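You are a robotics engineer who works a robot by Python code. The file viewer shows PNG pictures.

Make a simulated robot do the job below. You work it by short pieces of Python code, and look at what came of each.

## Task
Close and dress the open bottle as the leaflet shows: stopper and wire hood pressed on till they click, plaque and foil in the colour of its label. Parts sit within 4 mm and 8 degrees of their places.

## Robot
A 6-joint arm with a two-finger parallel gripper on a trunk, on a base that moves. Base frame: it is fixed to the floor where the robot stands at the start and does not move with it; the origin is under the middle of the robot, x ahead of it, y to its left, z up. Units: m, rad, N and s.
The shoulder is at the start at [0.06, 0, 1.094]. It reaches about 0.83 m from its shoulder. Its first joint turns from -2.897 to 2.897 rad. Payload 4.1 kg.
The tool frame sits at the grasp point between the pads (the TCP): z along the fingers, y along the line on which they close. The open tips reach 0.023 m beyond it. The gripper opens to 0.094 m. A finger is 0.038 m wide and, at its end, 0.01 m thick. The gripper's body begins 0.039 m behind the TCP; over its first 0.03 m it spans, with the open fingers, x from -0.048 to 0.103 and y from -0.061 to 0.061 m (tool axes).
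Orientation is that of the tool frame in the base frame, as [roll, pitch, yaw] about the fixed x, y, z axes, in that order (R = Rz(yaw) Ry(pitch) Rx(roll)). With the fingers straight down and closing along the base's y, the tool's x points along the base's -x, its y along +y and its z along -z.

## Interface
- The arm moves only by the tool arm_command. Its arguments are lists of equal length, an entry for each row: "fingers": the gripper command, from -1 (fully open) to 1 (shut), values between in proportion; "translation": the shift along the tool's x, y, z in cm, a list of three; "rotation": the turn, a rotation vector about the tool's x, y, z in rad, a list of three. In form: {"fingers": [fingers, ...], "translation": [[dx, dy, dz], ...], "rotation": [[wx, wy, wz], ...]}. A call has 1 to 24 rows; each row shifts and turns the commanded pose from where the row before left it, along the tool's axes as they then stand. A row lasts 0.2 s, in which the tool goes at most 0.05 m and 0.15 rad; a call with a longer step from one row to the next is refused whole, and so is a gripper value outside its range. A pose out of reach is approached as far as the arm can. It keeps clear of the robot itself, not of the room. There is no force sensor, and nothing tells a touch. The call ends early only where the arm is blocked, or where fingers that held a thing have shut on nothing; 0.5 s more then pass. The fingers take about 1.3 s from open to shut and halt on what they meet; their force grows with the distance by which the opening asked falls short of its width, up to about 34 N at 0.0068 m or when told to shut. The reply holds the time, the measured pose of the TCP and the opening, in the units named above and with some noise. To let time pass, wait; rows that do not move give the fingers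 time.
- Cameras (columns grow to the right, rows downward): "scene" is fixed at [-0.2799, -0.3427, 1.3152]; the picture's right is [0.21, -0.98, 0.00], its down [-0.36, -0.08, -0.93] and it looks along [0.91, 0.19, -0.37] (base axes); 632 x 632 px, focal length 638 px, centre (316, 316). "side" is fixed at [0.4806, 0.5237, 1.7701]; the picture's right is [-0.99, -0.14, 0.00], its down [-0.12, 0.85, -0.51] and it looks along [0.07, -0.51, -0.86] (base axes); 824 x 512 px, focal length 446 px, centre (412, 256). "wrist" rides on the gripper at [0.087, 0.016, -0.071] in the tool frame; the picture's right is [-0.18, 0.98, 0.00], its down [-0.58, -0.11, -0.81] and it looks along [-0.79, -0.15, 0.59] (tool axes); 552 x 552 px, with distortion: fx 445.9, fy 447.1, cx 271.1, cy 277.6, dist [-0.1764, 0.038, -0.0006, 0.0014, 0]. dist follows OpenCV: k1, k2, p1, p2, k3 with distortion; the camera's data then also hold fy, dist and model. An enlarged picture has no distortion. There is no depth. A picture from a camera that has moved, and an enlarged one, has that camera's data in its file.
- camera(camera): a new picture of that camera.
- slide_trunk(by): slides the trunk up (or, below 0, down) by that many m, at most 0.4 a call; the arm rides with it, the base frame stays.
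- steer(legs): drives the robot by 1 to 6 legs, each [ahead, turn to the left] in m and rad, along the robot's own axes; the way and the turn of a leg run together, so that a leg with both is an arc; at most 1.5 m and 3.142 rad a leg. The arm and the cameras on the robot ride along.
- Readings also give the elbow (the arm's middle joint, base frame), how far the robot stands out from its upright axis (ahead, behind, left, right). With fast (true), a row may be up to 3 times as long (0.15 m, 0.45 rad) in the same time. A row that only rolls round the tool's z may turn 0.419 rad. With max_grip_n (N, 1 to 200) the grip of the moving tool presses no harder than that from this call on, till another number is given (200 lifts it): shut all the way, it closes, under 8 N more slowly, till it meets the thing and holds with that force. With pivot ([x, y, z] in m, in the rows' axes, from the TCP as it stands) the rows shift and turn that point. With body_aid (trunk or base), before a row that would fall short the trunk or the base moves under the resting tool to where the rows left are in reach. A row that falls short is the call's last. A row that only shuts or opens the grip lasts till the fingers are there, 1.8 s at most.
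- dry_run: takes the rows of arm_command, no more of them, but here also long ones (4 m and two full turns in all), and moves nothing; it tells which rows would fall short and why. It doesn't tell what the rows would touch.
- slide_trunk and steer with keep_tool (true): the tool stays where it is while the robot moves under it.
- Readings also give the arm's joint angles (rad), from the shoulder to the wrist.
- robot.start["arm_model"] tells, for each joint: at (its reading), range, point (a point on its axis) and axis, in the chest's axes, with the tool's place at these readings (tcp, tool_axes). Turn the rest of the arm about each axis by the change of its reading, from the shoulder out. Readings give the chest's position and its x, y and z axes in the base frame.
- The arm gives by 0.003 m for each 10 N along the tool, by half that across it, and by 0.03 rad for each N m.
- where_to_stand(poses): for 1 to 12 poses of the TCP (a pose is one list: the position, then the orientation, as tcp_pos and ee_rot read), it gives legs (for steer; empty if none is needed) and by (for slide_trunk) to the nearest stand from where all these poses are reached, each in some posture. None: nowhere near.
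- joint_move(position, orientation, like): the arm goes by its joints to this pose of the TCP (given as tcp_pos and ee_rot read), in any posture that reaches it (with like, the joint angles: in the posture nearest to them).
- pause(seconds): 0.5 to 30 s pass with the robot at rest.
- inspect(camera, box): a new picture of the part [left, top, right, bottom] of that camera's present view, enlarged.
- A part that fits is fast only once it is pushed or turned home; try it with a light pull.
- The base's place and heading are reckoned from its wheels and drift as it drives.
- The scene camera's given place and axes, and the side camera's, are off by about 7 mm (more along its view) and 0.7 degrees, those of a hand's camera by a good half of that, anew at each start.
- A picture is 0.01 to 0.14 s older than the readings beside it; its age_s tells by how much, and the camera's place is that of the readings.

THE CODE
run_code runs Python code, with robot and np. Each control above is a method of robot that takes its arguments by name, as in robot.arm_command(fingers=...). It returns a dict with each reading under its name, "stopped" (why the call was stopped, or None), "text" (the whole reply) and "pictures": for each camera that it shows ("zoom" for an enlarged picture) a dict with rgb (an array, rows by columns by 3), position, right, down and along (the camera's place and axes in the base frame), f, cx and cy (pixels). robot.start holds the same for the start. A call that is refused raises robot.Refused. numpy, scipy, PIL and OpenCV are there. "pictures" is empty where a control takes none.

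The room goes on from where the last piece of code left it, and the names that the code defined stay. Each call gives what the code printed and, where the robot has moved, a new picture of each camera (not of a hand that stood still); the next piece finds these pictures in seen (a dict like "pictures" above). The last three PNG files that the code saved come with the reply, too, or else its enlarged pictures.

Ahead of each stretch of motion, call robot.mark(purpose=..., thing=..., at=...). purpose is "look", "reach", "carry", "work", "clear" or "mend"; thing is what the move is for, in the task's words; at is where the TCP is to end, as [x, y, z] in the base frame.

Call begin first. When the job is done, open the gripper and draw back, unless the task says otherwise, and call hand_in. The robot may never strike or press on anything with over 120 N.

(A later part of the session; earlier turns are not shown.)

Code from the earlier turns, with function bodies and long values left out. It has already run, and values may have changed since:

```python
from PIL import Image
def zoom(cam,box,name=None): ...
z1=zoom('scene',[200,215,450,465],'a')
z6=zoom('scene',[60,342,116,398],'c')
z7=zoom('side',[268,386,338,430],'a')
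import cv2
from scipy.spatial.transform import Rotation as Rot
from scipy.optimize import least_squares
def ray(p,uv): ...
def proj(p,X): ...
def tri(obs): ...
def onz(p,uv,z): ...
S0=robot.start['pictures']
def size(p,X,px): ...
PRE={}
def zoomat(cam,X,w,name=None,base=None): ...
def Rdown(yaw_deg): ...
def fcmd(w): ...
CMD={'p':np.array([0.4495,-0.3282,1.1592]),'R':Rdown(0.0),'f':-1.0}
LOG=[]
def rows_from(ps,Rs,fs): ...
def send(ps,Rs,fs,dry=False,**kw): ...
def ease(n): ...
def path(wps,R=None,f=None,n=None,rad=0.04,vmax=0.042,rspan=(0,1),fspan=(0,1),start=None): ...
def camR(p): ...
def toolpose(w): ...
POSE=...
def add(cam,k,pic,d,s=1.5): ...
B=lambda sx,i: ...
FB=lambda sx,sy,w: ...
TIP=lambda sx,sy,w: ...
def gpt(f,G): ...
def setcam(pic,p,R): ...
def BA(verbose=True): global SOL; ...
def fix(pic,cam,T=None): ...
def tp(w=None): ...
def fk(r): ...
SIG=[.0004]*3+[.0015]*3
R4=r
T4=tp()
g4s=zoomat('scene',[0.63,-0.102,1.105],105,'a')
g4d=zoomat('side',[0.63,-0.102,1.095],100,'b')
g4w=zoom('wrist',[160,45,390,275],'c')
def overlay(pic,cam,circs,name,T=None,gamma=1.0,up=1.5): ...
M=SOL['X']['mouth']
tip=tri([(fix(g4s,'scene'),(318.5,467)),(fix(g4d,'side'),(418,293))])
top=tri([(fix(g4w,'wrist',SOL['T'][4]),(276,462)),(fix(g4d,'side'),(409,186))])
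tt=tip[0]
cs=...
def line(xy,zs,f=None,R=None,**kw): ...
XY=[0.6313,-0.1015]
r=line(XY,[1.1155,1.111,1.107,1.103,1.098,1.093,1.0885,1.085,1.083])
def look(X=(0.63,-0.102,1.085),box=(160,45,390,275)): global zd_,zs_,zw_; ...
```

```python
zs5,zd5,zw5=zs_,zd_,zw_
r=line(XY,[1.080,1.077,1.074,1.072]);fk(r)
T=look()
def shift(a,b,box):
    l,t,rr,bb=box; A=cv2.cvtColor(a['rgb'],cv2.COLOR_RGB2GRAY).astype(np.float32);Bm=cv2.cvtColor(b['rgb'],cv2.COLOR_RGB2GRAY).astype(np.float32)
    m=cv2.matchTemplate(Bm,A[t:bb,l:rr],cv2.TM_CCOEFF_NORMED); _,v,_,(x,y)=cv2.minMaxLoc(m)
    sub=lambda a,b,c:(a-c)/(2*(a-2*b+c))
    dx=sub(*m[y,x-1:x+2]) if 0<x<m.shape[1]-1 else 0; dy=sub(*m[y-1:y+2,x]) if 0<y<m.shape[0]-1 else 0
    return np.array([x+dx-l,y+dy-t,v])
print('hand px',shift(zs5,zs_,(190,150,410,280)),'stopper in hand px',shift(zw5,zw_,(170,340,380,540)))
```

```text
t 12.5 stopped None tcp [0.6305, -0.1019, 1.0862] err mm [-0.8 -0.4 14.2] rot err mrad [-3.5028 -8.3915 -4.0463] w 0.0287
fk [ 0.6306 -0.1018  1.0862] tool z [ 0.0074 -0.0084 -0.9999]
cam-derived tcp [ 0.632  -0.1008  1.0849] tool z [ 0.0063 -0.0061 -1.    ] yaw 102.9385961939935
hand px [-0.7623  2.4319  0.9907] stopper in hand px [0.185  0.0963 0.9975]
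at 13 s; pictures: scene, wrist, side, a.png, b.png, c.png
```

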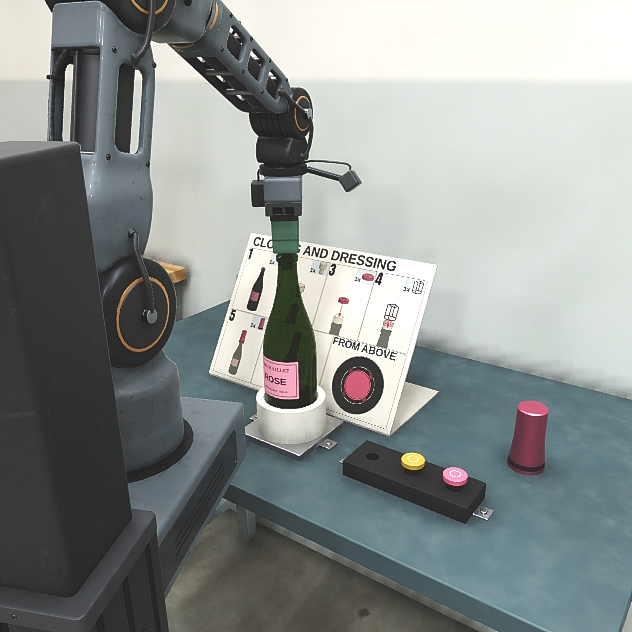

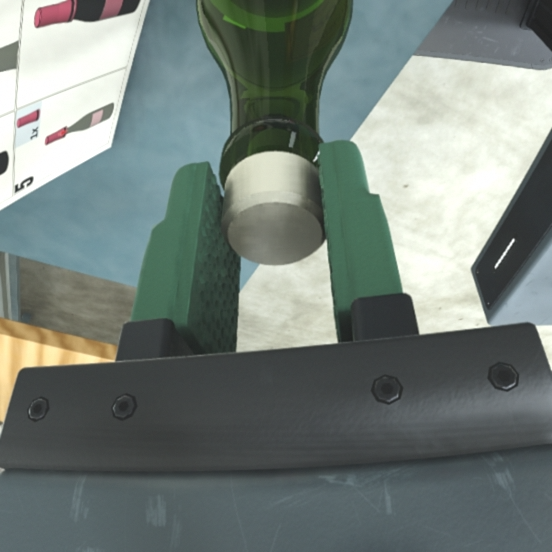

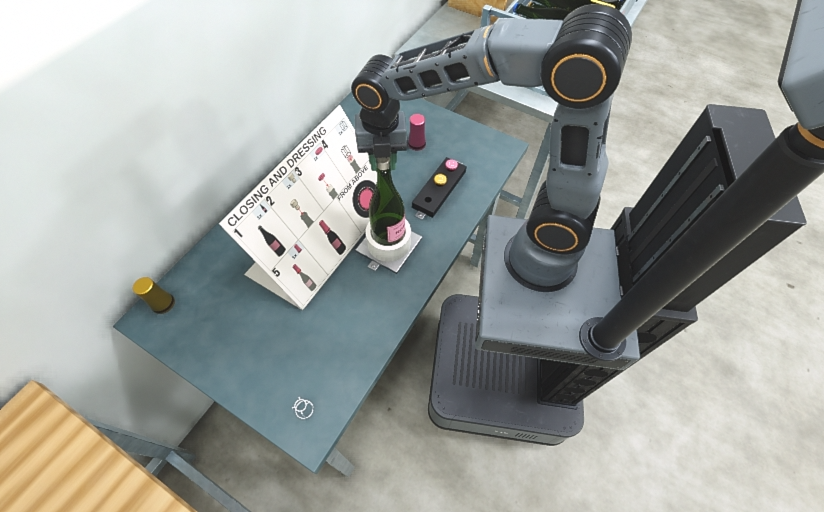

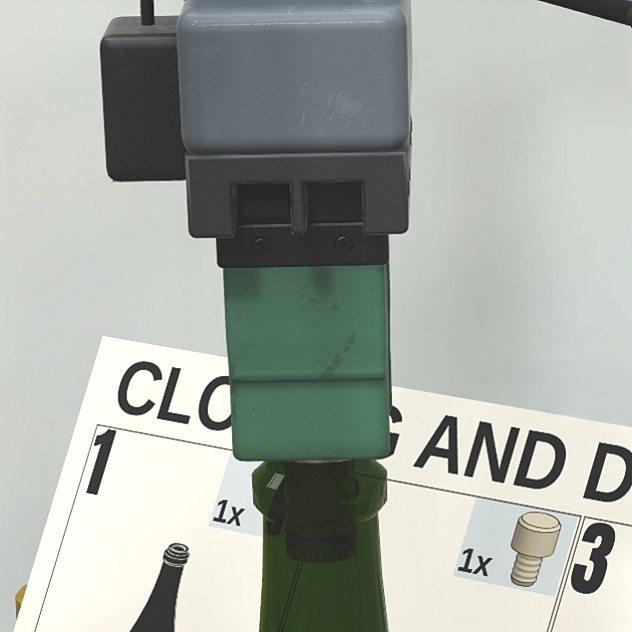

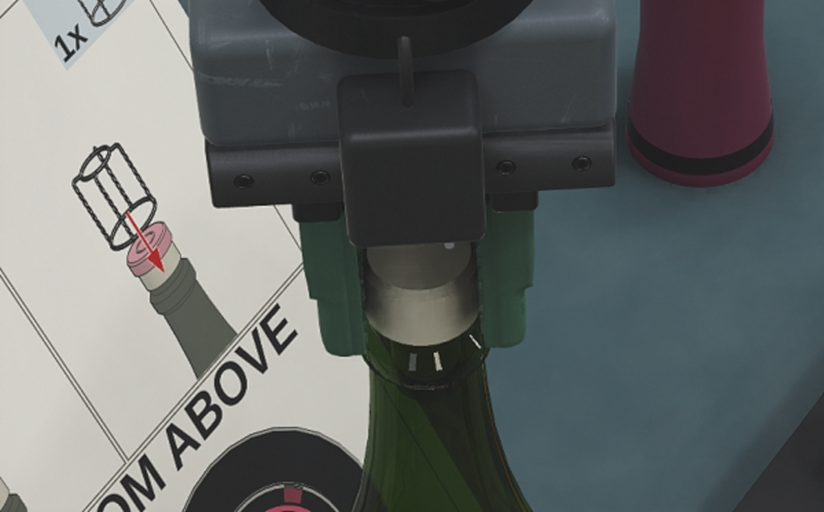

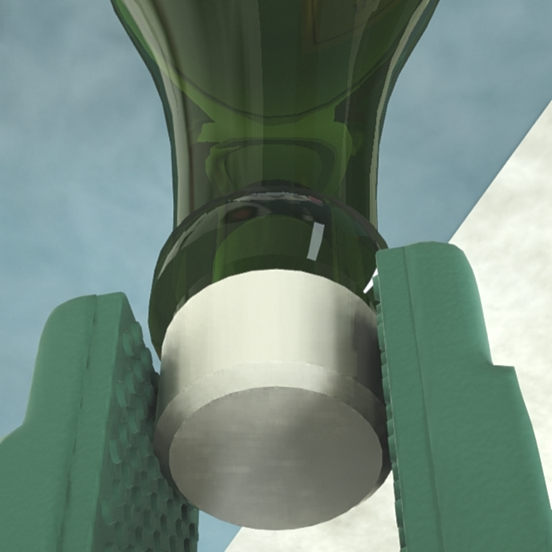

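```python
zs6,zd6,zw6=zs_,zd_,zw_
robot.mark(purpose='work',thing='stopper',at=[0.631,-0.1015,1.089])
r=line(XY,[1.078]);p,_=fk(r)
if (p[2]+r['tcp_pos'][2])/2<1.0875:
    r=line(XY,[1.0845]);p,_=fk(r)
if (p[2]+r['tcp_pos'][2])/2<1.0875:
    r=line(XY,[1.0855,1.088,1.0905],max_grip_n=3);fk(r)
T=look()
print('hand px',shift(zs6,zs_,(190,150,410,280)),'bottle px',shift(zs6,zs_,(245,480,395,575)),'stopper in hand px',shift(zw6,zw_,(170,340,380,540)),'stopper side',shift(zd6,zd_,(375,275,470,375)))
```

```text
t 13.0 stopped None tcp [0.6305, -0.1019, 1.0862] err mm [-0.8 -0.4  8.2] rot err mrad [-3.9487 -6.4419 -4.061 ] w 0.0287
fk [ 0.6296 -0.1008  1.085 ] tool z [ 0.0038 -0.0074 -1.    ]
t 13.5 stopped None tcp [0.6305, -0.1019, 1.0862] err mm [-0.8 -0.4  1.7] rot err mrad [-1.2472 -4.7983 -4.075 ] w 0.0287
fk [ 0.6311 -0.1015  1.0866] tool z [ 0.0031 -0.0072 -1.    ]
t 14.6 stopped None tcp [0.6307, -0.1012, 1.0884] err mm [-0.6  0.3 -2.1] rot err mrad [ 8.2797 -1.5857 -2.0978] w 0.0299
fk [ 0.6306 -0.1024  1.089 ] tool z [ 0.001   0.0023 -1.    ]
cam-derived tcp [ 0.6319 -0.102   1.0895] tool z [-0.0001  0.0035 -1.    ] yaw 102.99133103782492
hand px [  4.2447 -12.4467   0.9692] bottle px [0.1456 0.0024 0.9982] stopper in hand px [ -1.433  -13.4595   0.976 ] stopper side [ 0.0925 -0.4749  0.9775]
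at 15 s; pictures: scene, wrist, side, a.png, b.png, c.png
```

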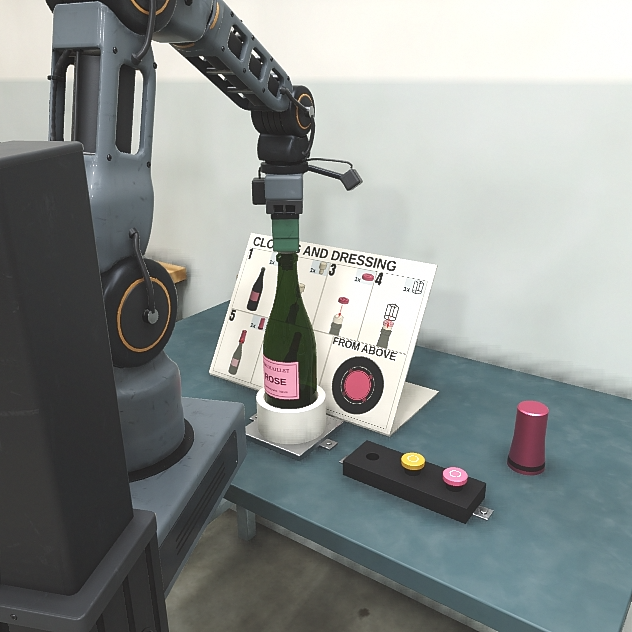

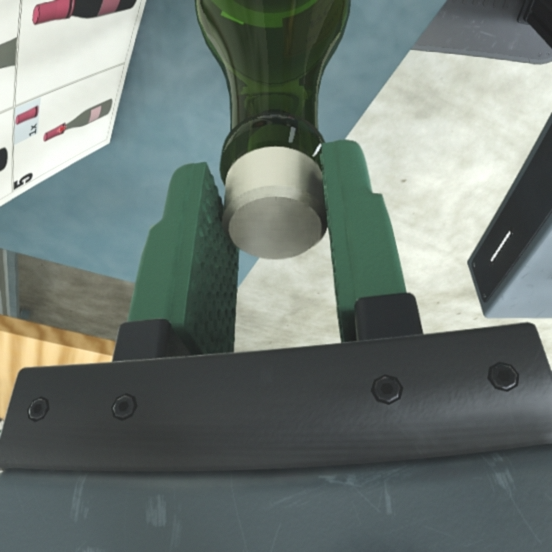

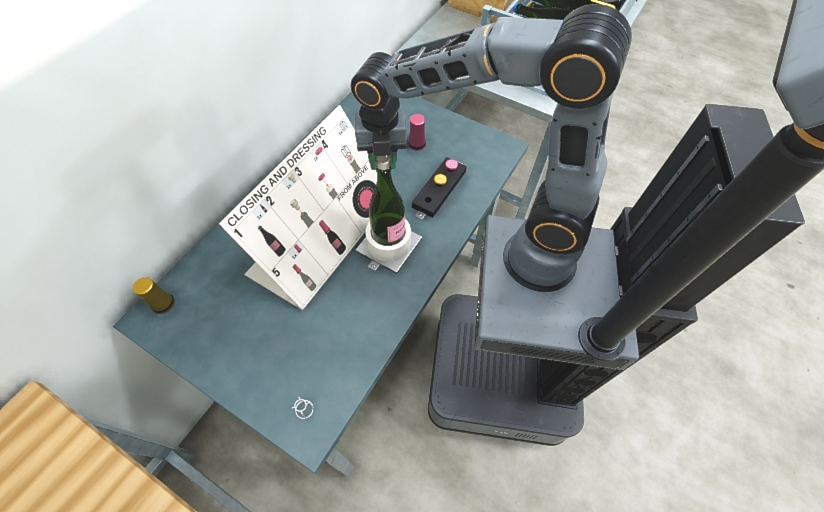

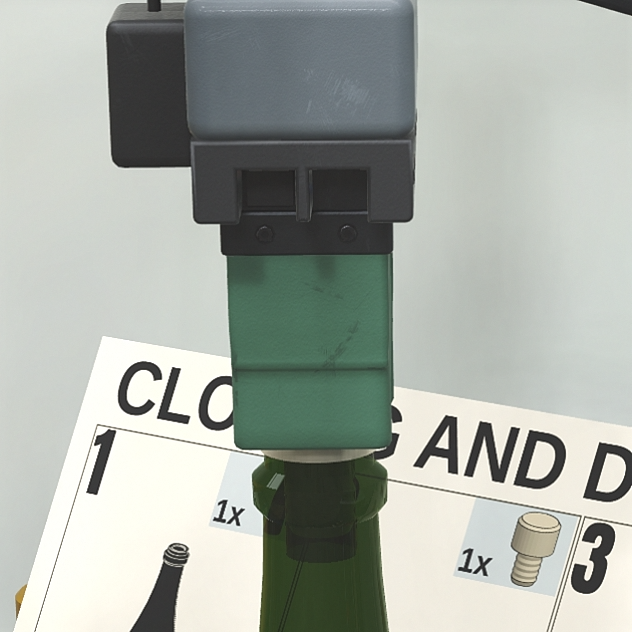

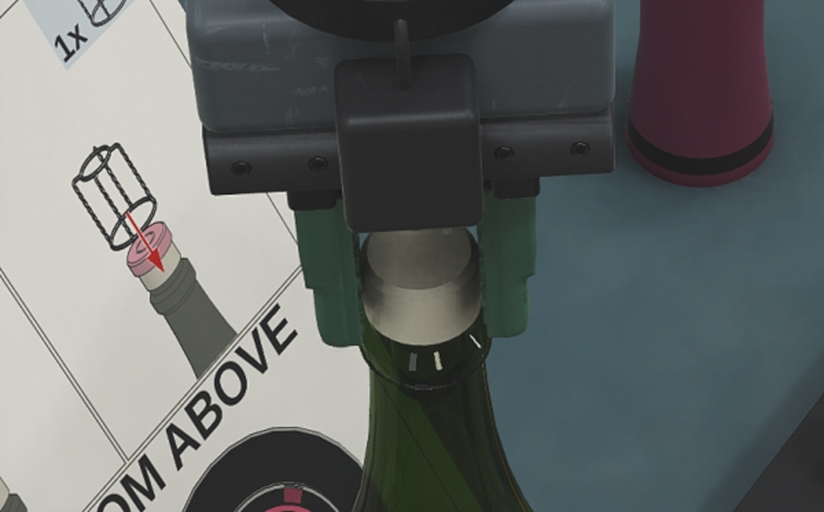

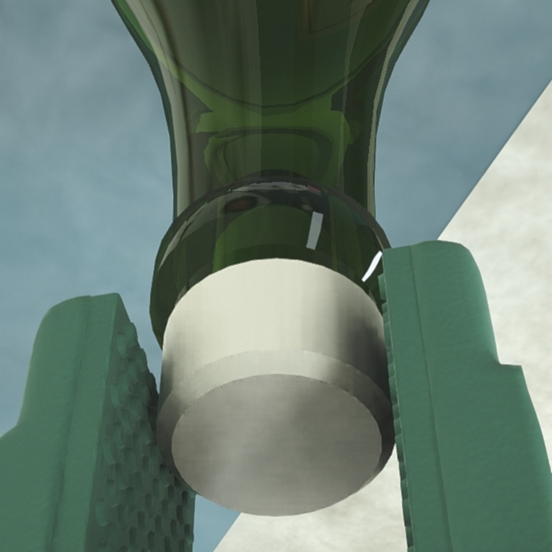

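```python
def H(p,R):
    A=np.eye(4);A[:3,:3]=R.as_matrix();A[:3,3]=p;return A
Hc=lambda c:H(c['p'],c['R'])
inv=np.linalg.inv
# earlier commanded poses, expressed in the present bookkeeping
D2=H([0.6313,-0.1004,1.1207],Rot.from_rotvec([-0.005,0.0007,0])*Rdown(103))@inv(Hc(LOG[2][0]))
D1=D2@H([0.5414,-0.2574,0.8334],Rot.from_euler('xyz',[3.1395,0.0008,-1.979]))@inv(Hc(LOG[0][0]))
FREE=[(D1@H([0.4495,-0.3282,1.1592],Rdown(0)),H(*SOL['T'][1])),(D1@Hc(LOG[0][0]),H(*SOL['T'][2])),(D2@Hc(LOG[1][0]),H(*SOL['T'][3])),(D2@Hc(LOG[2][0]),H(*SOL['T'][4]))]
def resync():
    global FREE
    c=np.array([0.58,-0.2,1.0])
    mk=lambda x:H(c+x[:3],Rot.from_rotvec(x[3:]))@H(-c,Rot.identity())
    def res(x):
        D=mk(x); return np.concatenate([np.r_[(m[:3,3]-(D@a)[:3,3])/.001,Rot.from_matrix(m[:3,:3]@(D@a)[:3,:3].T).as_rotvec()/.005] for a,m in FREE])
    s=least_squares(res,np.zeros(6),x_scale=1e-3); print('resync',s.x); print(s.fun.reshape(-1,6)*[1,1,1,5,5,5])
    D=mk(s.x); FREE=[(D@a,m) for a,m in FREE]; A=D@Hc(CMD); CMD.update(p=A[:3,3],R=Rot.from_matrix(A[:3,:3]))
resync(); print(CMD['p'])
robot.mark(purpose='clear',thing='stopper',at=[0.631,-0.102,1.12])
r=send([CMD['p']],[CMD['R']],[fcmd(0.05)],max_grip_n=20)
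robot.mark(purpose='reach',thing='pink plaque',at=[0.492,-0.3754,0.7985])
pl=path([[0.631,-0.102,1.125],[0.56,-0.245,1.105],[0.4919,-0.3754,0.88],[0.4919,-0.3754,0.7985]],Rdown(66.5),fcmd(0.05),rad=[0.015,0.07,0.04],rspan=(0.1,0.8))
send(*pl,dry=True)
r=send(*pl); R7=r; fk(r)
T7=look((0.492,-0.375,0.82),(160,100,390,330))
```

```text
resync [-0.0008 -0.0003 -0.0012  0.0015 -0.0008 -0.0007]
[[-0.5818  0.038  -0.2209  0.4819  1.3803 -1.3627]
 [-0.409  -0.8272 -0.8431  3.4029  0.2074  1.1996]
 [ 0.181   0.1674  0.0629 -2.1887 -0.2857  1.8656]
 [ 0.8098  0.6217  1.001  -1.4405  0.5872  1.2219]]
[ 0.6305 -0.102   1.0895]
t 15.3 stopped None tcp [0.6309, -0.1014, 1.0914] err mm [0.4323 0.5832 1.9485] rot err mrad [-1.2481 -1.649  -3.4025] w 0.0495
max step 4.175284321924731 0.07169500239324626 15
every row is in reach
t 18.7 stopped None tcp [0.4923, -0.3753, 0.7981] err mm [ 0.4  0.1 -0.4] rot err mrad [ 3.9484 -3.4564 -1.0553] w 0.0495
fk [ 0.4903 -0.3743  0.7965] tool z [ 0.0013  0.006  -1.    ]
cam-derived tcp [ 0.4923 -0.3744  0.7962] tool z [ 0.0027  0.0029 -1.    ] yaw 66.5163437547559
at 19 s; pictures: scene, wrist, side, a.png, b.png, c.png
```

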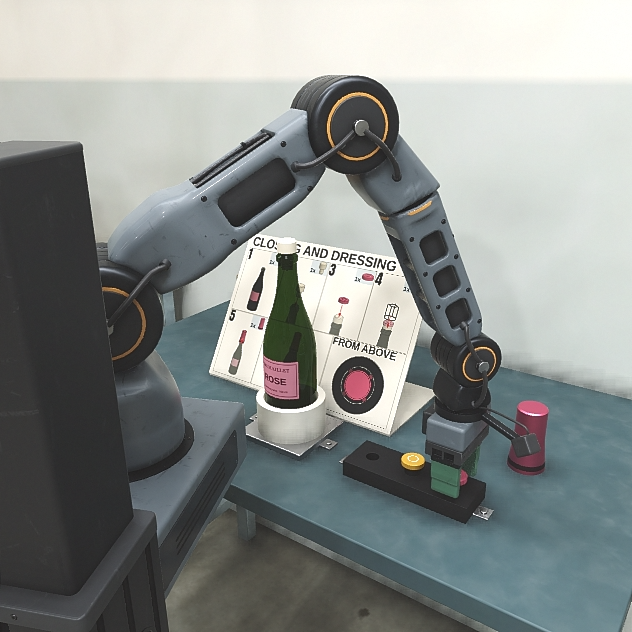

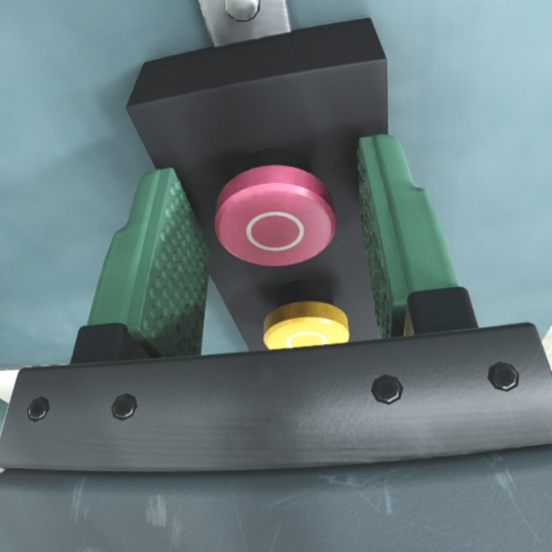

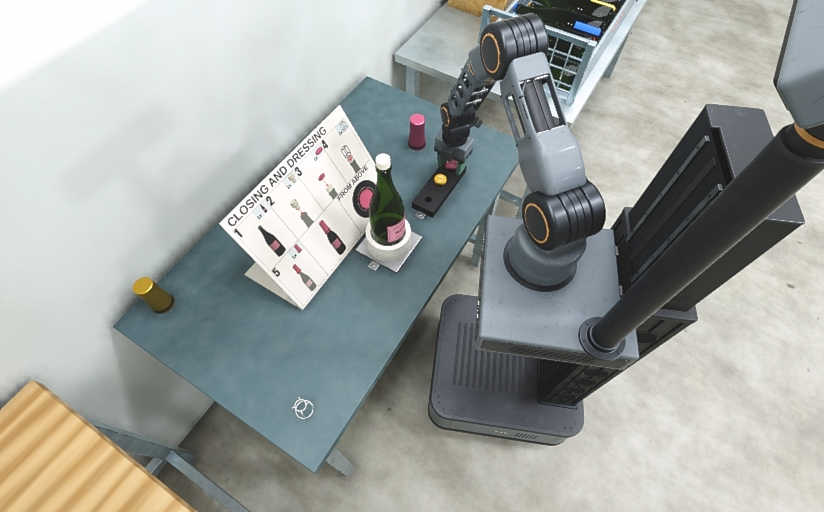

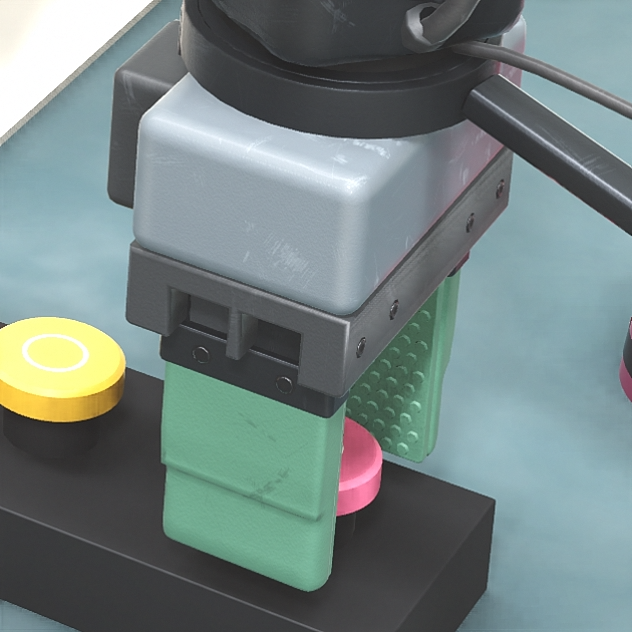

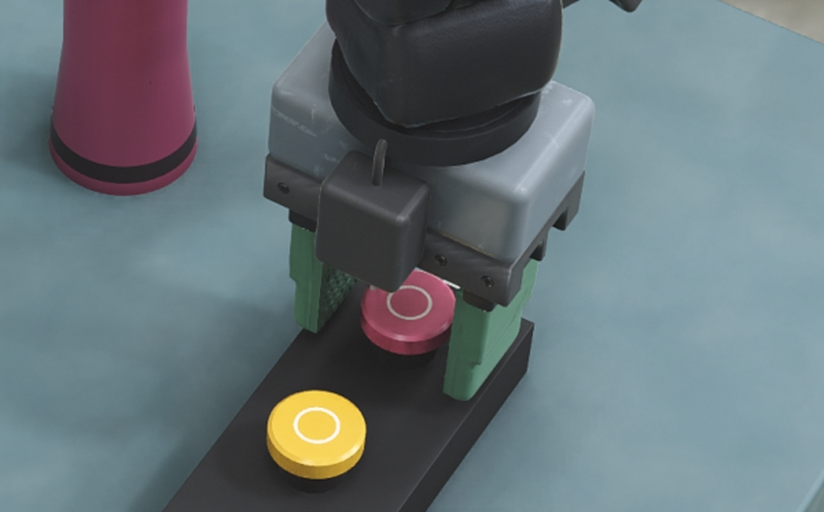

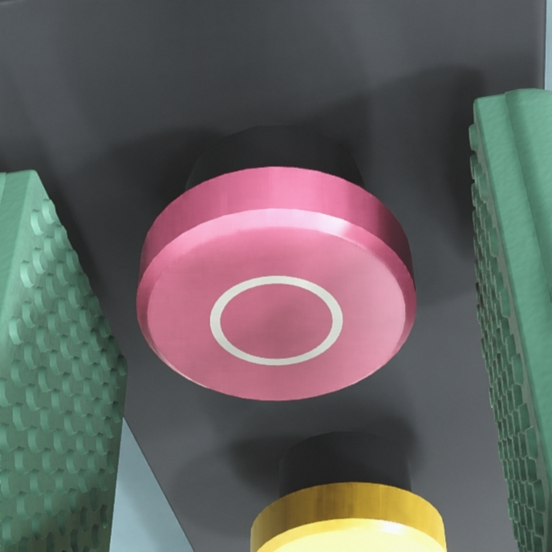

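```python
zs7,zd7,zw7=zs_,zd_,zw_;W7=seen['wrist']
SIG=[.0006]*3+[.002]*3
POSE[7]=(*T7,SIG)
add('scene',7,zs7,{B(1,2):(362,347),B(1,1):(395,309),B(1,-1):(470.5,222),B(1,-2):(501,188),FB(1,1,.0495):(284,385),FB(-1,1,.0495):(201,355)})
add('side',7,zd7,{B(-1,2):(487,281),B(-1,1):(440,259),B(-1,-2):(283,187)})
add('wrist',7,zw7,{'pink':(276.5,323)})
add('wrist',7,W7,{'rk3':(127,107),'rk1':(387,57),'rk1b':(371,17)},1)
BA()
FREE.append((Hc(CMD),H(*SOL['T'][7])))
print('pose',SOL['T'][7][0],'plaque in tool',SOL['T'][7][1].inv().apply(SOL['X']['pink']-SOL['T'][7][0]))
M=SOL['X']['mouth']
bs=zoomat('scene',M+[0,0,.005],70);bd=zoomat('side',M+[0,0,.005],60)
cs=[(M,.015,(255,0,0)),(M+[0,0,.015],.015,(255,0,0)),(M+[0,0,.017],.013,(0,0,255))]
overlay(bs,'scene',cs,'a',up=1.2);overlay(bd,'side',cs,'b',up=1.2)
Q=SOL['X']['pink']
overlay(zw7,'wrist',[(Q,.0075,(0,0,255)),(Q-[0,0,.0028],.017,(0,0,255)),(Q-[0,0,.009],.017,(0,255,0))],'c',SOL['T'][7])
```

```text
rms 0.35104371568734566
cams [[-0.0072 -0.0067  0.007   0.012  -0.0003  0.0017]
 [ 0.0025 -0.0009 -0.0039  0.0033  0.0047  0.0031]
 [ 0.0048  0.0007 -0.0022 -0.0017  0.0014  0.0036]]
poses [[ 0.0003 -0.0006  0.0003  0.0005  0.001   0.0006]
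 [-0.0025 -0.001  -0.0004  0.0004 -0.0009 -0.0003]
 [-0.0001  0.0001  0.0001  0.0002  0.0006 -0.0003]
 [ 0.0005 -0.0002 -0.      0.0004 -0.0001 -0.0004]
 [-0.0003  0.0005 -0.0004  0.0002 -0.0005 -0.0003]
 [ 0.     -0.0004  0.0005  0.0006 -0.0003 -0.0009]]
{'bx': 0.0263, 'by1': 0.0215, 'by2': 0.0393, 'bz': -0.0482, 'fx': 0.01, 'fy': 0.0157, 'fz': -0.0328, 'tx': 0.0181, 'ty': 0.0009, 'tz': 0.023}
foil [ 0.6088 -0.4854  0.8404] [0.0011 0.0007 0.0012]
gold [ 0.518  -0.3148  0.7869] [0.0005 0.0004 0.0008]
hoodbot [0.7449 0.3487 0.7401] [0.0013 0.0011 0.001 ]
hoodtop [0.7449 0.3487 0.7812] [0.0013 0.0011 0.001 ]
lfR [ 0.8233 -0.3437  0.741 ] [0.0039 0.001  0.003 ]
mouth [ 0.631  -0.1025  1.059 ] [0.0006 0.0005 0.0008]
pink [ 0.4921 -0.3753  0.7869] [0.0005 0.0004 0.0008]
rk1 [ 0.4466 -0.3927  0.7644] [0.0005 0.0005 0.0008]
rk1b [ 0.4465 -0.3928  0.7392] [0.0005 0.0005 0.0009]
rk2 [ 0.5894 -0.2368  0.7644] [0.0005 0.0004 0.0008]
rk3 [ 0.5105 -0.4199  0.7644] [0.0006 0.0005 0.0008]
rk4 [ 0.5253 -0.2093  0.7644] [0.0004 0.0004 0.0008]
stop [ 0.5449 -0.2522  0.7817] [0.0004 0.0004 0.0009]
tabL [ 0.5622 -0.212   0.7442] [0.0006 0.0007 0.0012]
tabP [ 0.6003 -0.173   0.7455] [0.0007 0.0006 0.0009]
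tabR [ 0.4739 -0.4177  0.7442] [0.0012 0.0007 0.0012]
pose [ 0.4924 -0.3748  0.7968] plaque in tool [0.0006 0.0001 0.0099]
at 19 s; pictures: a.png, b.png, c.png
```

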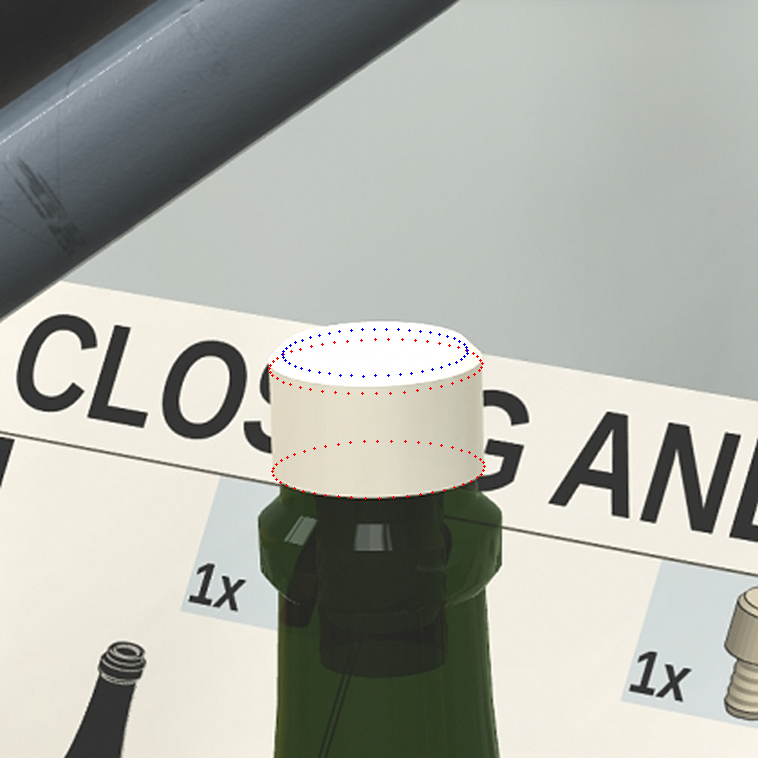

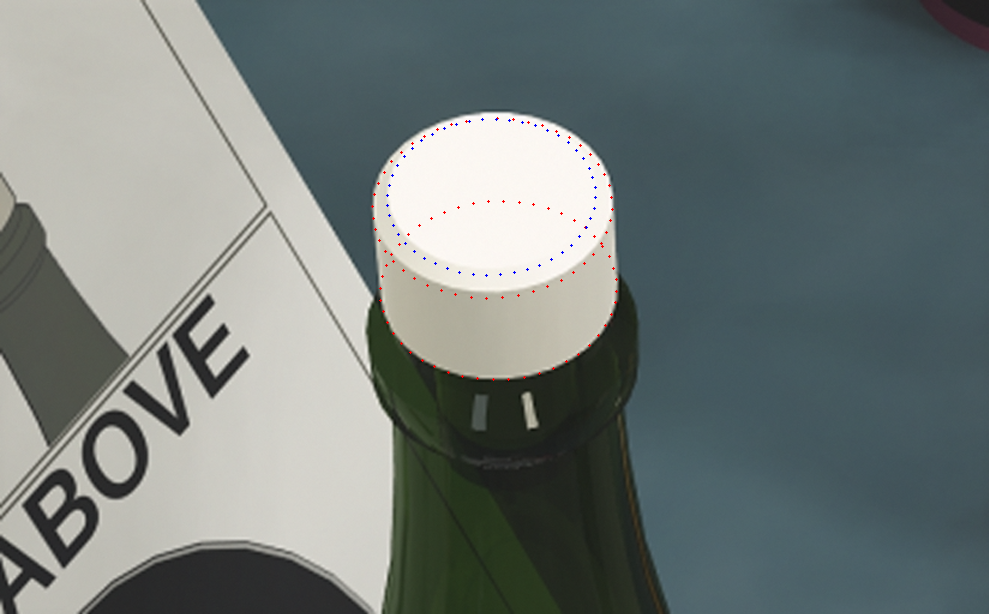

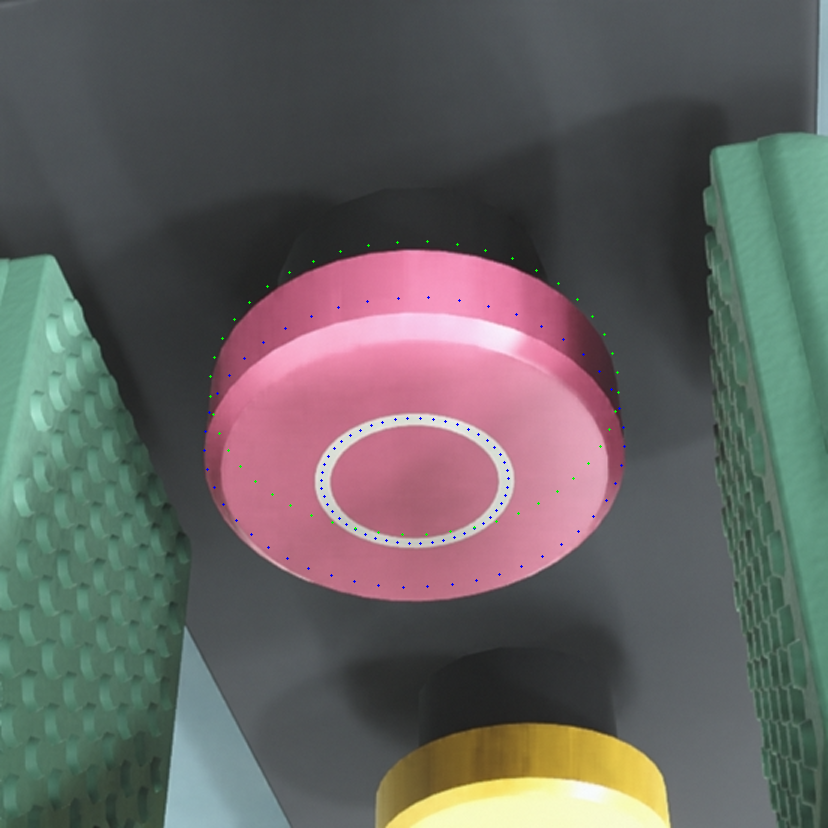

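```python
resync()
r=send([CMD['p']],[CMD['R']],[1.0],max_grip_n=15)
assert 0.030<r['gripper_width']<0.036
robot.mark(purpose='carry',thing='pink plaque',at=[0.631,-0.102,1.088])
p0=CMD['p']
pl=path([[p0[0],p0[1],0.85],[0.56,-0.245,1.13],[0.6304,-0.1024,1.13],[0.6304,-0.1024,1.103]],Rdown(103),1.0,rad=[0.02,0.08,0.02],rspan=(0.12,0.9))
send(*pl,dry=True)
r=send(*pl); R8=r; fk(r)
T8=look((0.63,-0.102,1.095),(160,70,390,300))
```

```text
resync [ 0.0001  0.0001 -0.0002  0.0011 -0.0006 -0.    ]
[[-0.5283  0.1491  0.2514 -0.5833  2.0257 -1.3146]
 [-0.568  -1.0574 -0.5091  2.3369  0.8513  1.248 ]
 [-0.0062 -0.1088  0.3894 -3.2549  0.358   1.912 ]
 [ 0.8273  0.6996  1.1124 -2.5065  1.2313  1.269 ]
 [ 0.2753  0.3175 -1.2441  2.4324 -2.3846 -0.5501]]
t 20.1 stopped None tcp [0.4921, -0.3753, 0.7981] err mm [ 0.0233 -0.1711  0.0929] rot err mrad [ 1.0463 -2.0143 -4.0072] w 0.0337
max step 4.1963042029159 0.0644153511301775 15
every row is in reach
t 23.6 stopped None tcp [0.6297, -0.1012, 1.1052] err mm [-0.7  1.2  2.2] rot err mrad [-1.6745 -6.1216 -3.0881] w 0.0337
fk [ 0.6293 -0.103   1.1041] tool z [ 0.0058 -0.0037 -1.    ]
cam-derived tcp [ 0.6299 -0.1033  1.1043] tool z [ 0.0057 -0.003  -1.    ] yaw 102.92586414518665
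at 24 s; pictures: scene, wrist, side, a.png, b.png, c.png
```

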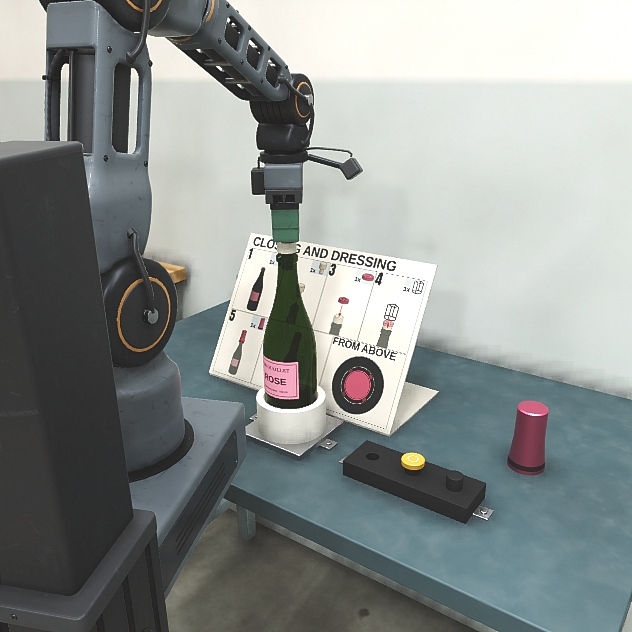

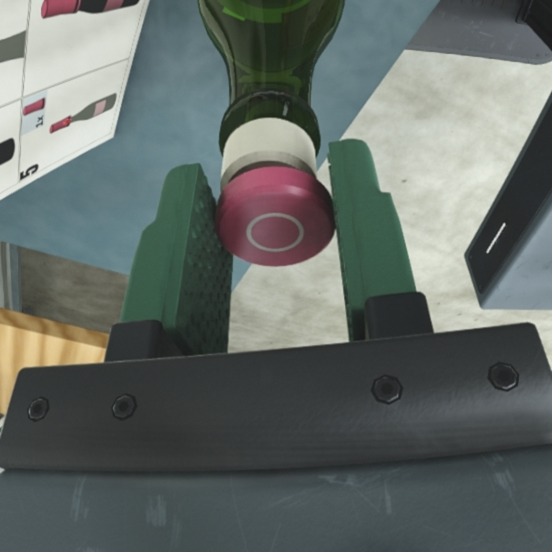

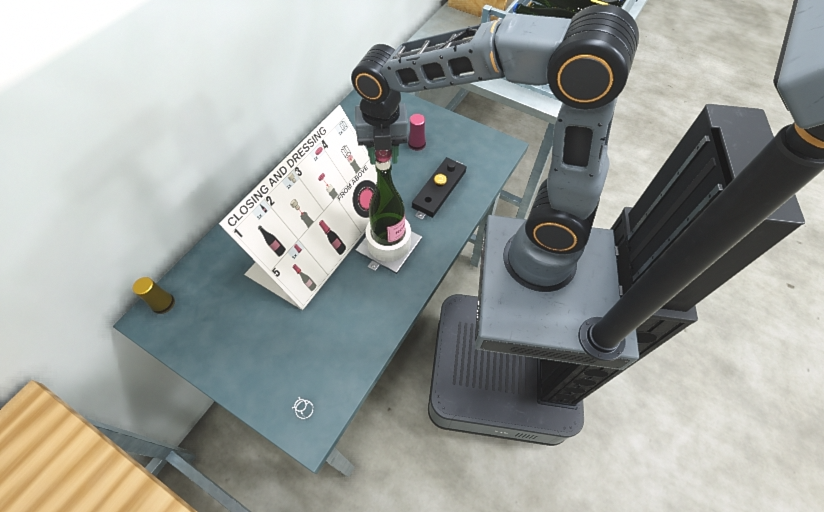

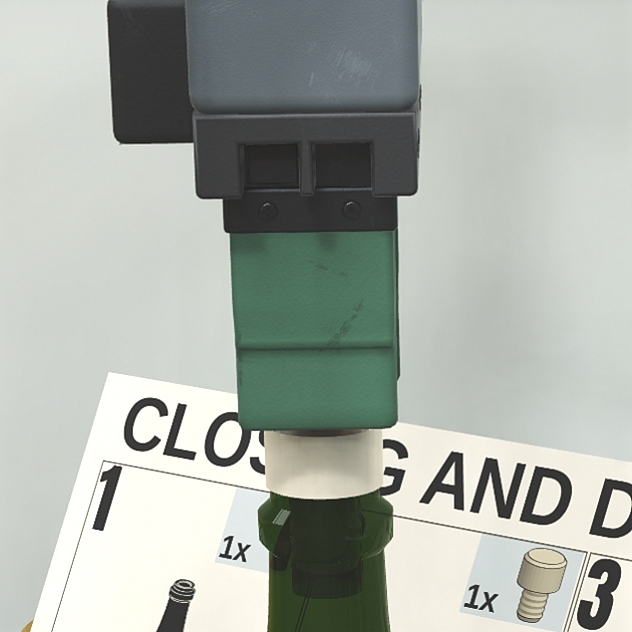

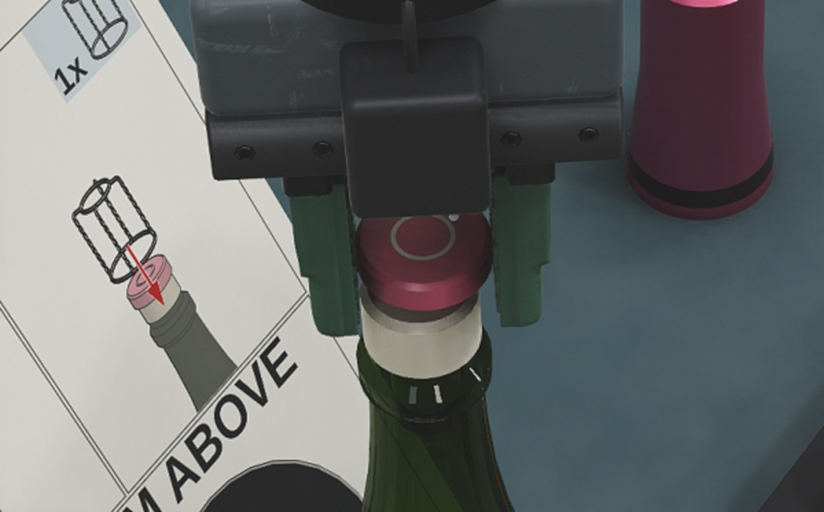

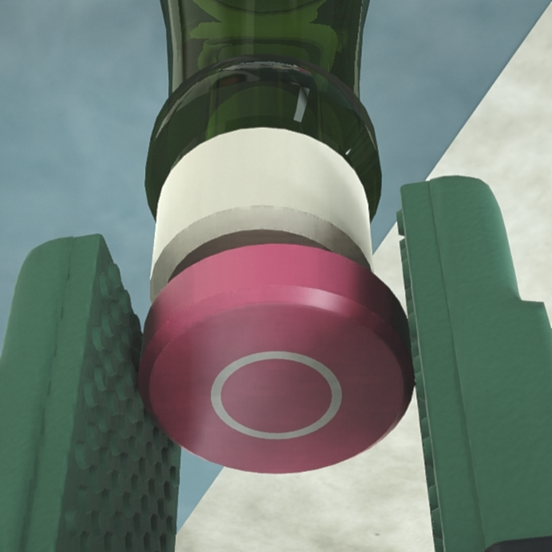

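```python
zs8,zd8,zw8=zs_,zd_,zw_
POSE[8]=(*T8,SIG)
add('scene',8,zs8,{FB(1,1,.0337):(351,209.5),FB(-1,1,.0337):(267.5,210.5)})
add('side',8,zd8,{B(-1,2):(589,134),B(-1,1):(511.5,138),B(-1,-1):(322,149),B(-1,-2):(244,152.5)})
BA(False); M=SOL['X']['mouth']; Tq=SOL['T'][8]; print(Tq[0],M)
FREE.append((Hc(CMD),H(*Tq)))
Q,e=tri([(fix(zw8,'wrist',Tq),(276,398)),(fix(zd8,'side'),(423,236.5))]);print(Q,e,Q-M,'in tool',Tq[1].inv().apply(Q-Tq[0]))
cs=[(M,.015,(255,0,0)),(M+[0,0,.016],.015,(255,0,0)),(M+[0,0,.018],.0128,(255,0,0)),(Q,.0075,(0,0,255)),(Q-[0,0,.008],.017,(0,255,0))]
overlay(zd8,'side',cs,'b',gamma=.7);overlay(zw8,'wrist',cs,'c',Tq,gamma=.8)
```

```text
[ 0.6293 -0.1028  1.1038] [ 0.6312 -0.1027  1.0591]
[ 0.6294 -0.103   1.0939] [0.0001 0.0001] [-0.0018 -0.0003  0.0349] in tool [0.0001 0.     0.0099]
at 24 s; pictures: b.png, c.png
```

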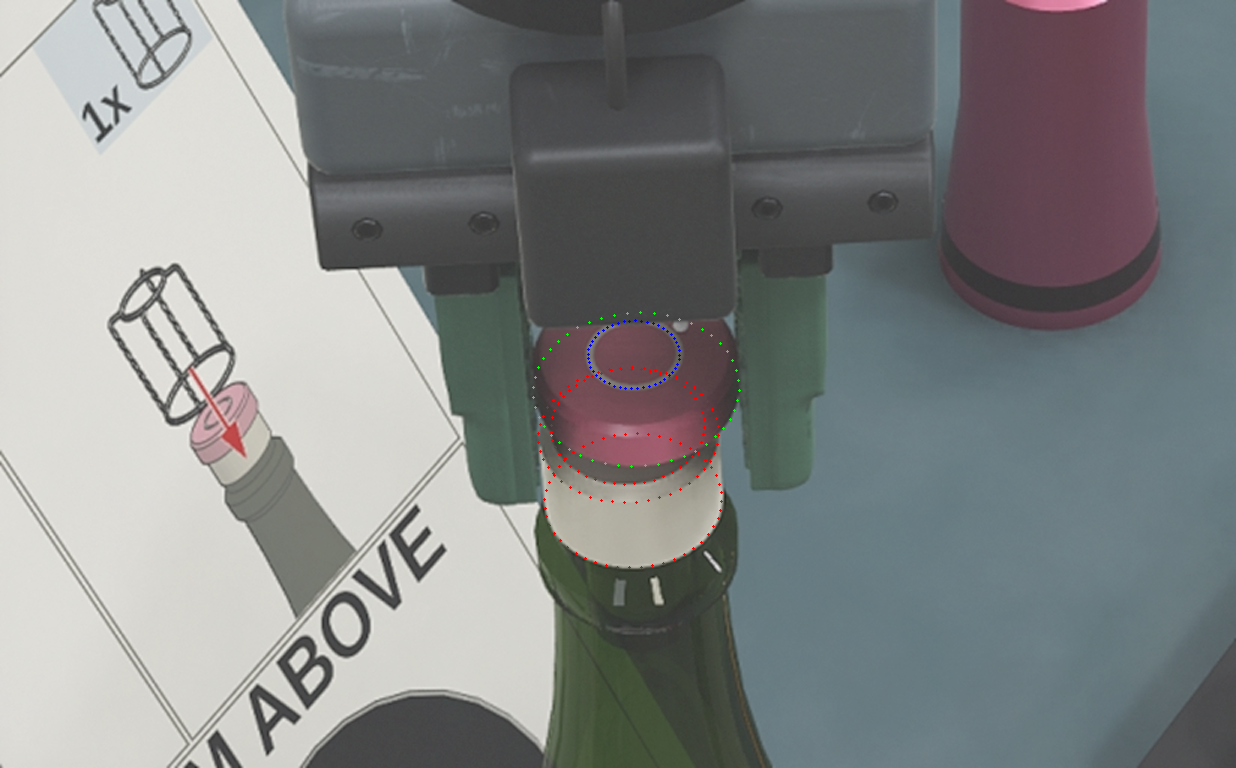

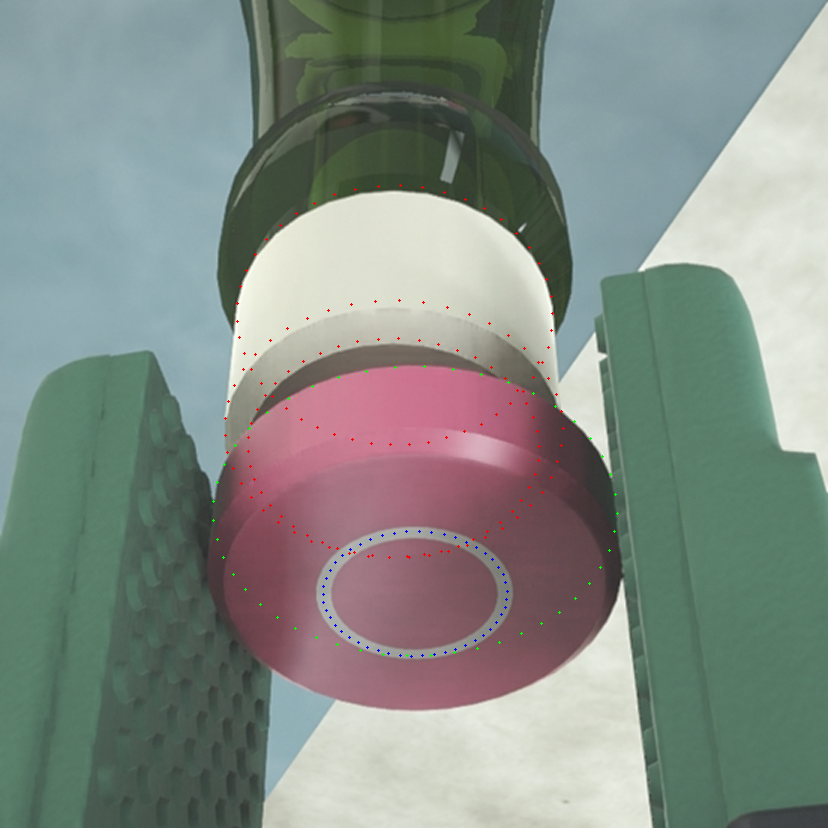

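```python
XY=CMD['p'][:2]+[0.0018,0.0006]
r=line(XY,[1.100,1.097,1.094,1.091,1.088,1.0862]);fk(r)
T9=look((0.63,-0.102,1.095),(160,70,390,300))
print('hand px',shift(zs8,zs_,(195,112,418,240)),'in hand px',shift(zw8,zw_,(170,320,380,470)))
s=shift(zd8,zd_,(385,220,462,300));print(s)
Q,e=tri([(fix(zw_,'wrist'),(276,398)),(fix(zd_,'side'),(423+s[0],236.5+s[1]))]);print(Q-M,e)
```

```text
t 24.9 stopped None tcp [0.632, -0.1024, 1.0891] err mm [-0.2 -0.6  2.9] rot err mrad [-2.1214 -4.1721 -3.0911] w 0.0337
fk [ 0.6308 -0.1019  1.0921] tool z [ 0.0036 -0.0027 -1.    ]
cam-derived tcp [ 0.6314 -0.1023  1.0883] tool z [ 0.0035 -0.0024 -1.    ] yaw 102.85789490698555
hand px [ 1.7613 57.3894  0.967 ] in hand px [0.0766 0.0523 0.9962]
[-7.5054 41.755   0.9629]
[ 0.0005 -0.0002  0.0198] [0.0002 0.0002]
at 25 s; pictures: scene, wrist, side, a.png, b.png, c.png
```

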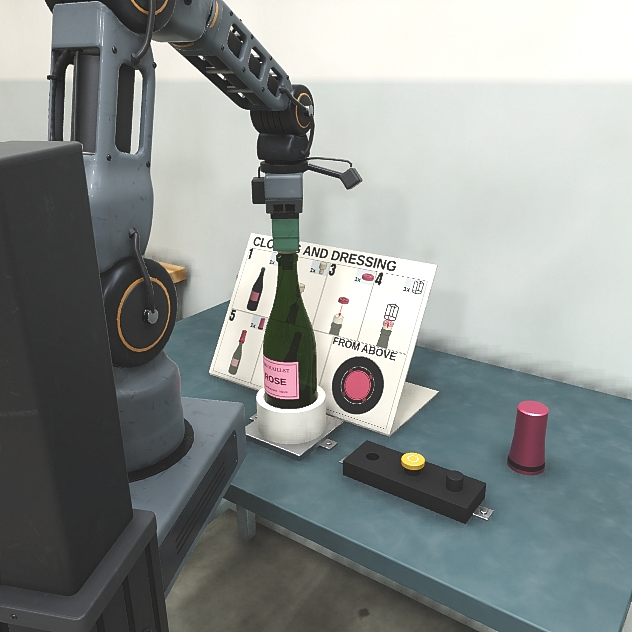

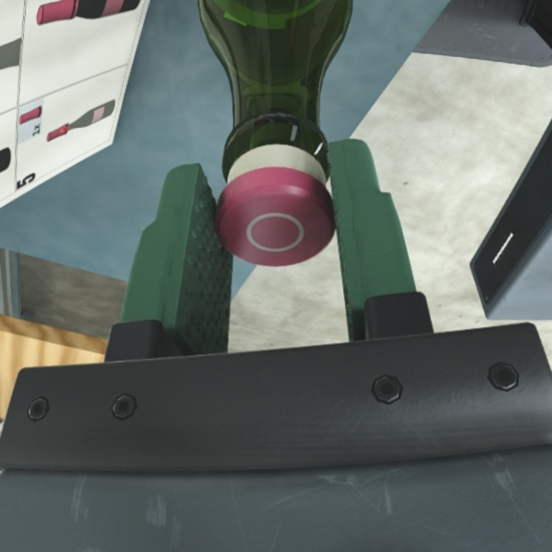

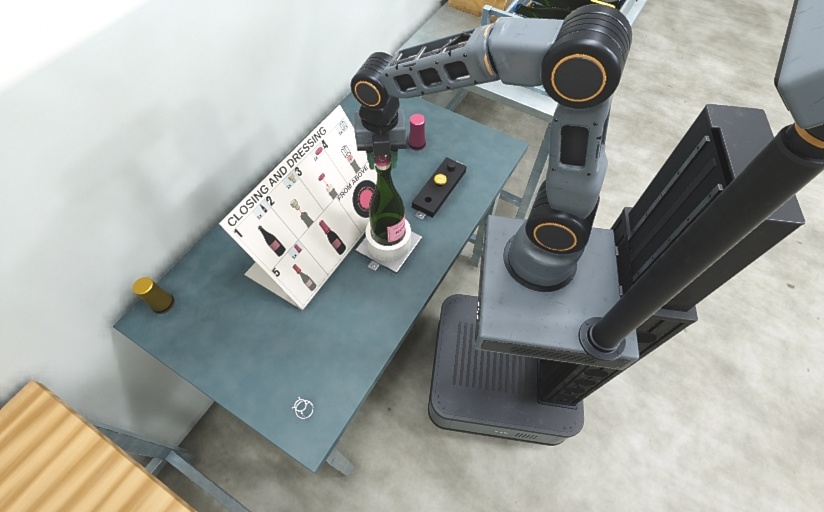

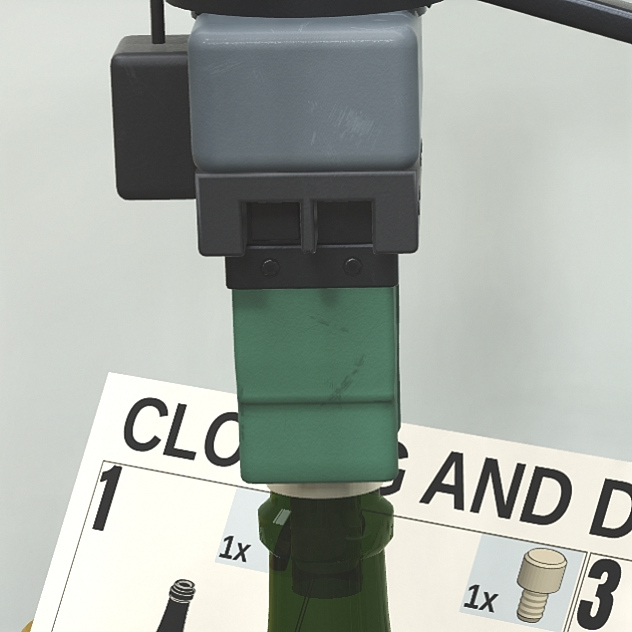

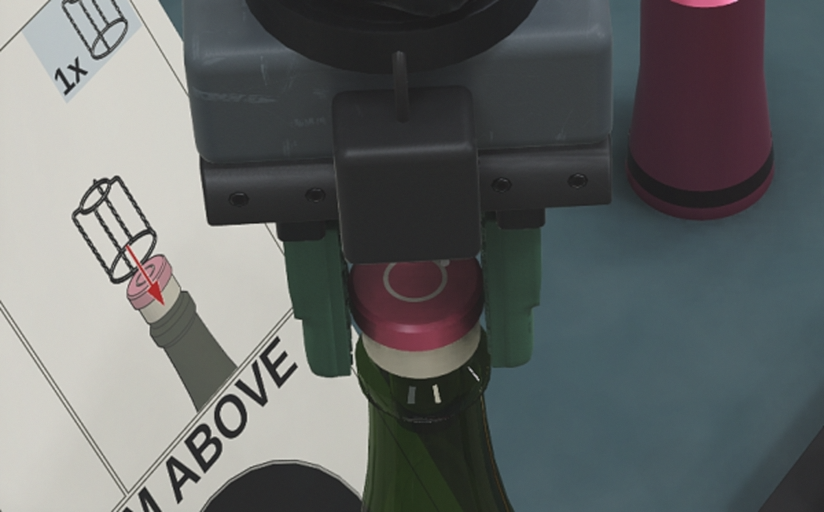

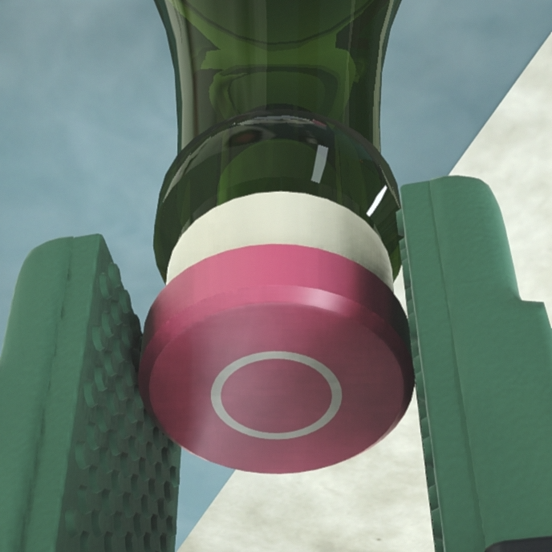

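```python
HT=SOL['X']['hoodtop'];HB=SOL['X']['hoodbot'];print(HT,HB)
for uv,uv2 in [((367,124),(415,203)),((490,196),(291,250)),((402,331),(190,223)),((281,259),(311,168))]:
    X=onz(fix(z7,'side'),uv,HT[2]-0.001)-HT; X2=tri([(fix(z7,'side'),uv),(fix(z6,'scene'),uv2)])
    print(X,np.hypot(*X[:2]),np.degrees(np.arctan2(X[1],X[0]))%90,X2[0]-HT,X2[1])
# label's edges on the bottle (radius about 0.042)
def oncyl(pic,uv,rad):
    o,d=ray(pic,uv); oo=(o-M)[:2]; a=d[:2]@d[:2]; b=oo@d[:2]; t=(-b-np.sqrt(b*b-a*(oo@oo-rad*rad)))/a; X=o+t*d; return X,np.degrees(np.arctan2(*(X-M)[1::-1]))%360
print(oncyl(fix(z1,'scene'),(249,420),.043),oncyl(fix(PRE['sd_plate'],'side'),(346,205),.043))
_=zoomat('scene',onz(fix(S0['scene'],'scene'),(392,310),0.92),70,'a')
_=zoom('scene',[215,255,335,385],'b')
```

```text
[0.7453 0.3485 0.7813] [0.7453 0.3486 0.7402]
[ 0.0083 -0.0176 -0.001 ] 0.01947053273667862 25.16345827779091 [ 0.0082 -0.0176 -0.0011] [0.0001 0.0001]
[-0.0177 -0.0082 -0.001 ] 0.01948589545872551 24.96679692307788 [-0.0177 -0.0083  0.0008] [0.0005 0.0005]
[-0.008   0.0173 -0.001 ] 0.019077778907573926 24.660711192075766 [-0.0079  0.0172 -0.0007] [0.0003 0.0003]
[ 0.0174  0.0082 -0.001 ] 0.019184424261286588 25.23732062895179 [ 0.0173  0.0082 -0.0006] [0. 0.]
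(array([ 0.5947, -0.1253,  0.8566]), np.float64(211.69126379005934)) (array([ 0.6227, -0.0605,  0.8576]), np.float64(101.42872963330254))
at 25 s; pictures: a.png, b.png
```

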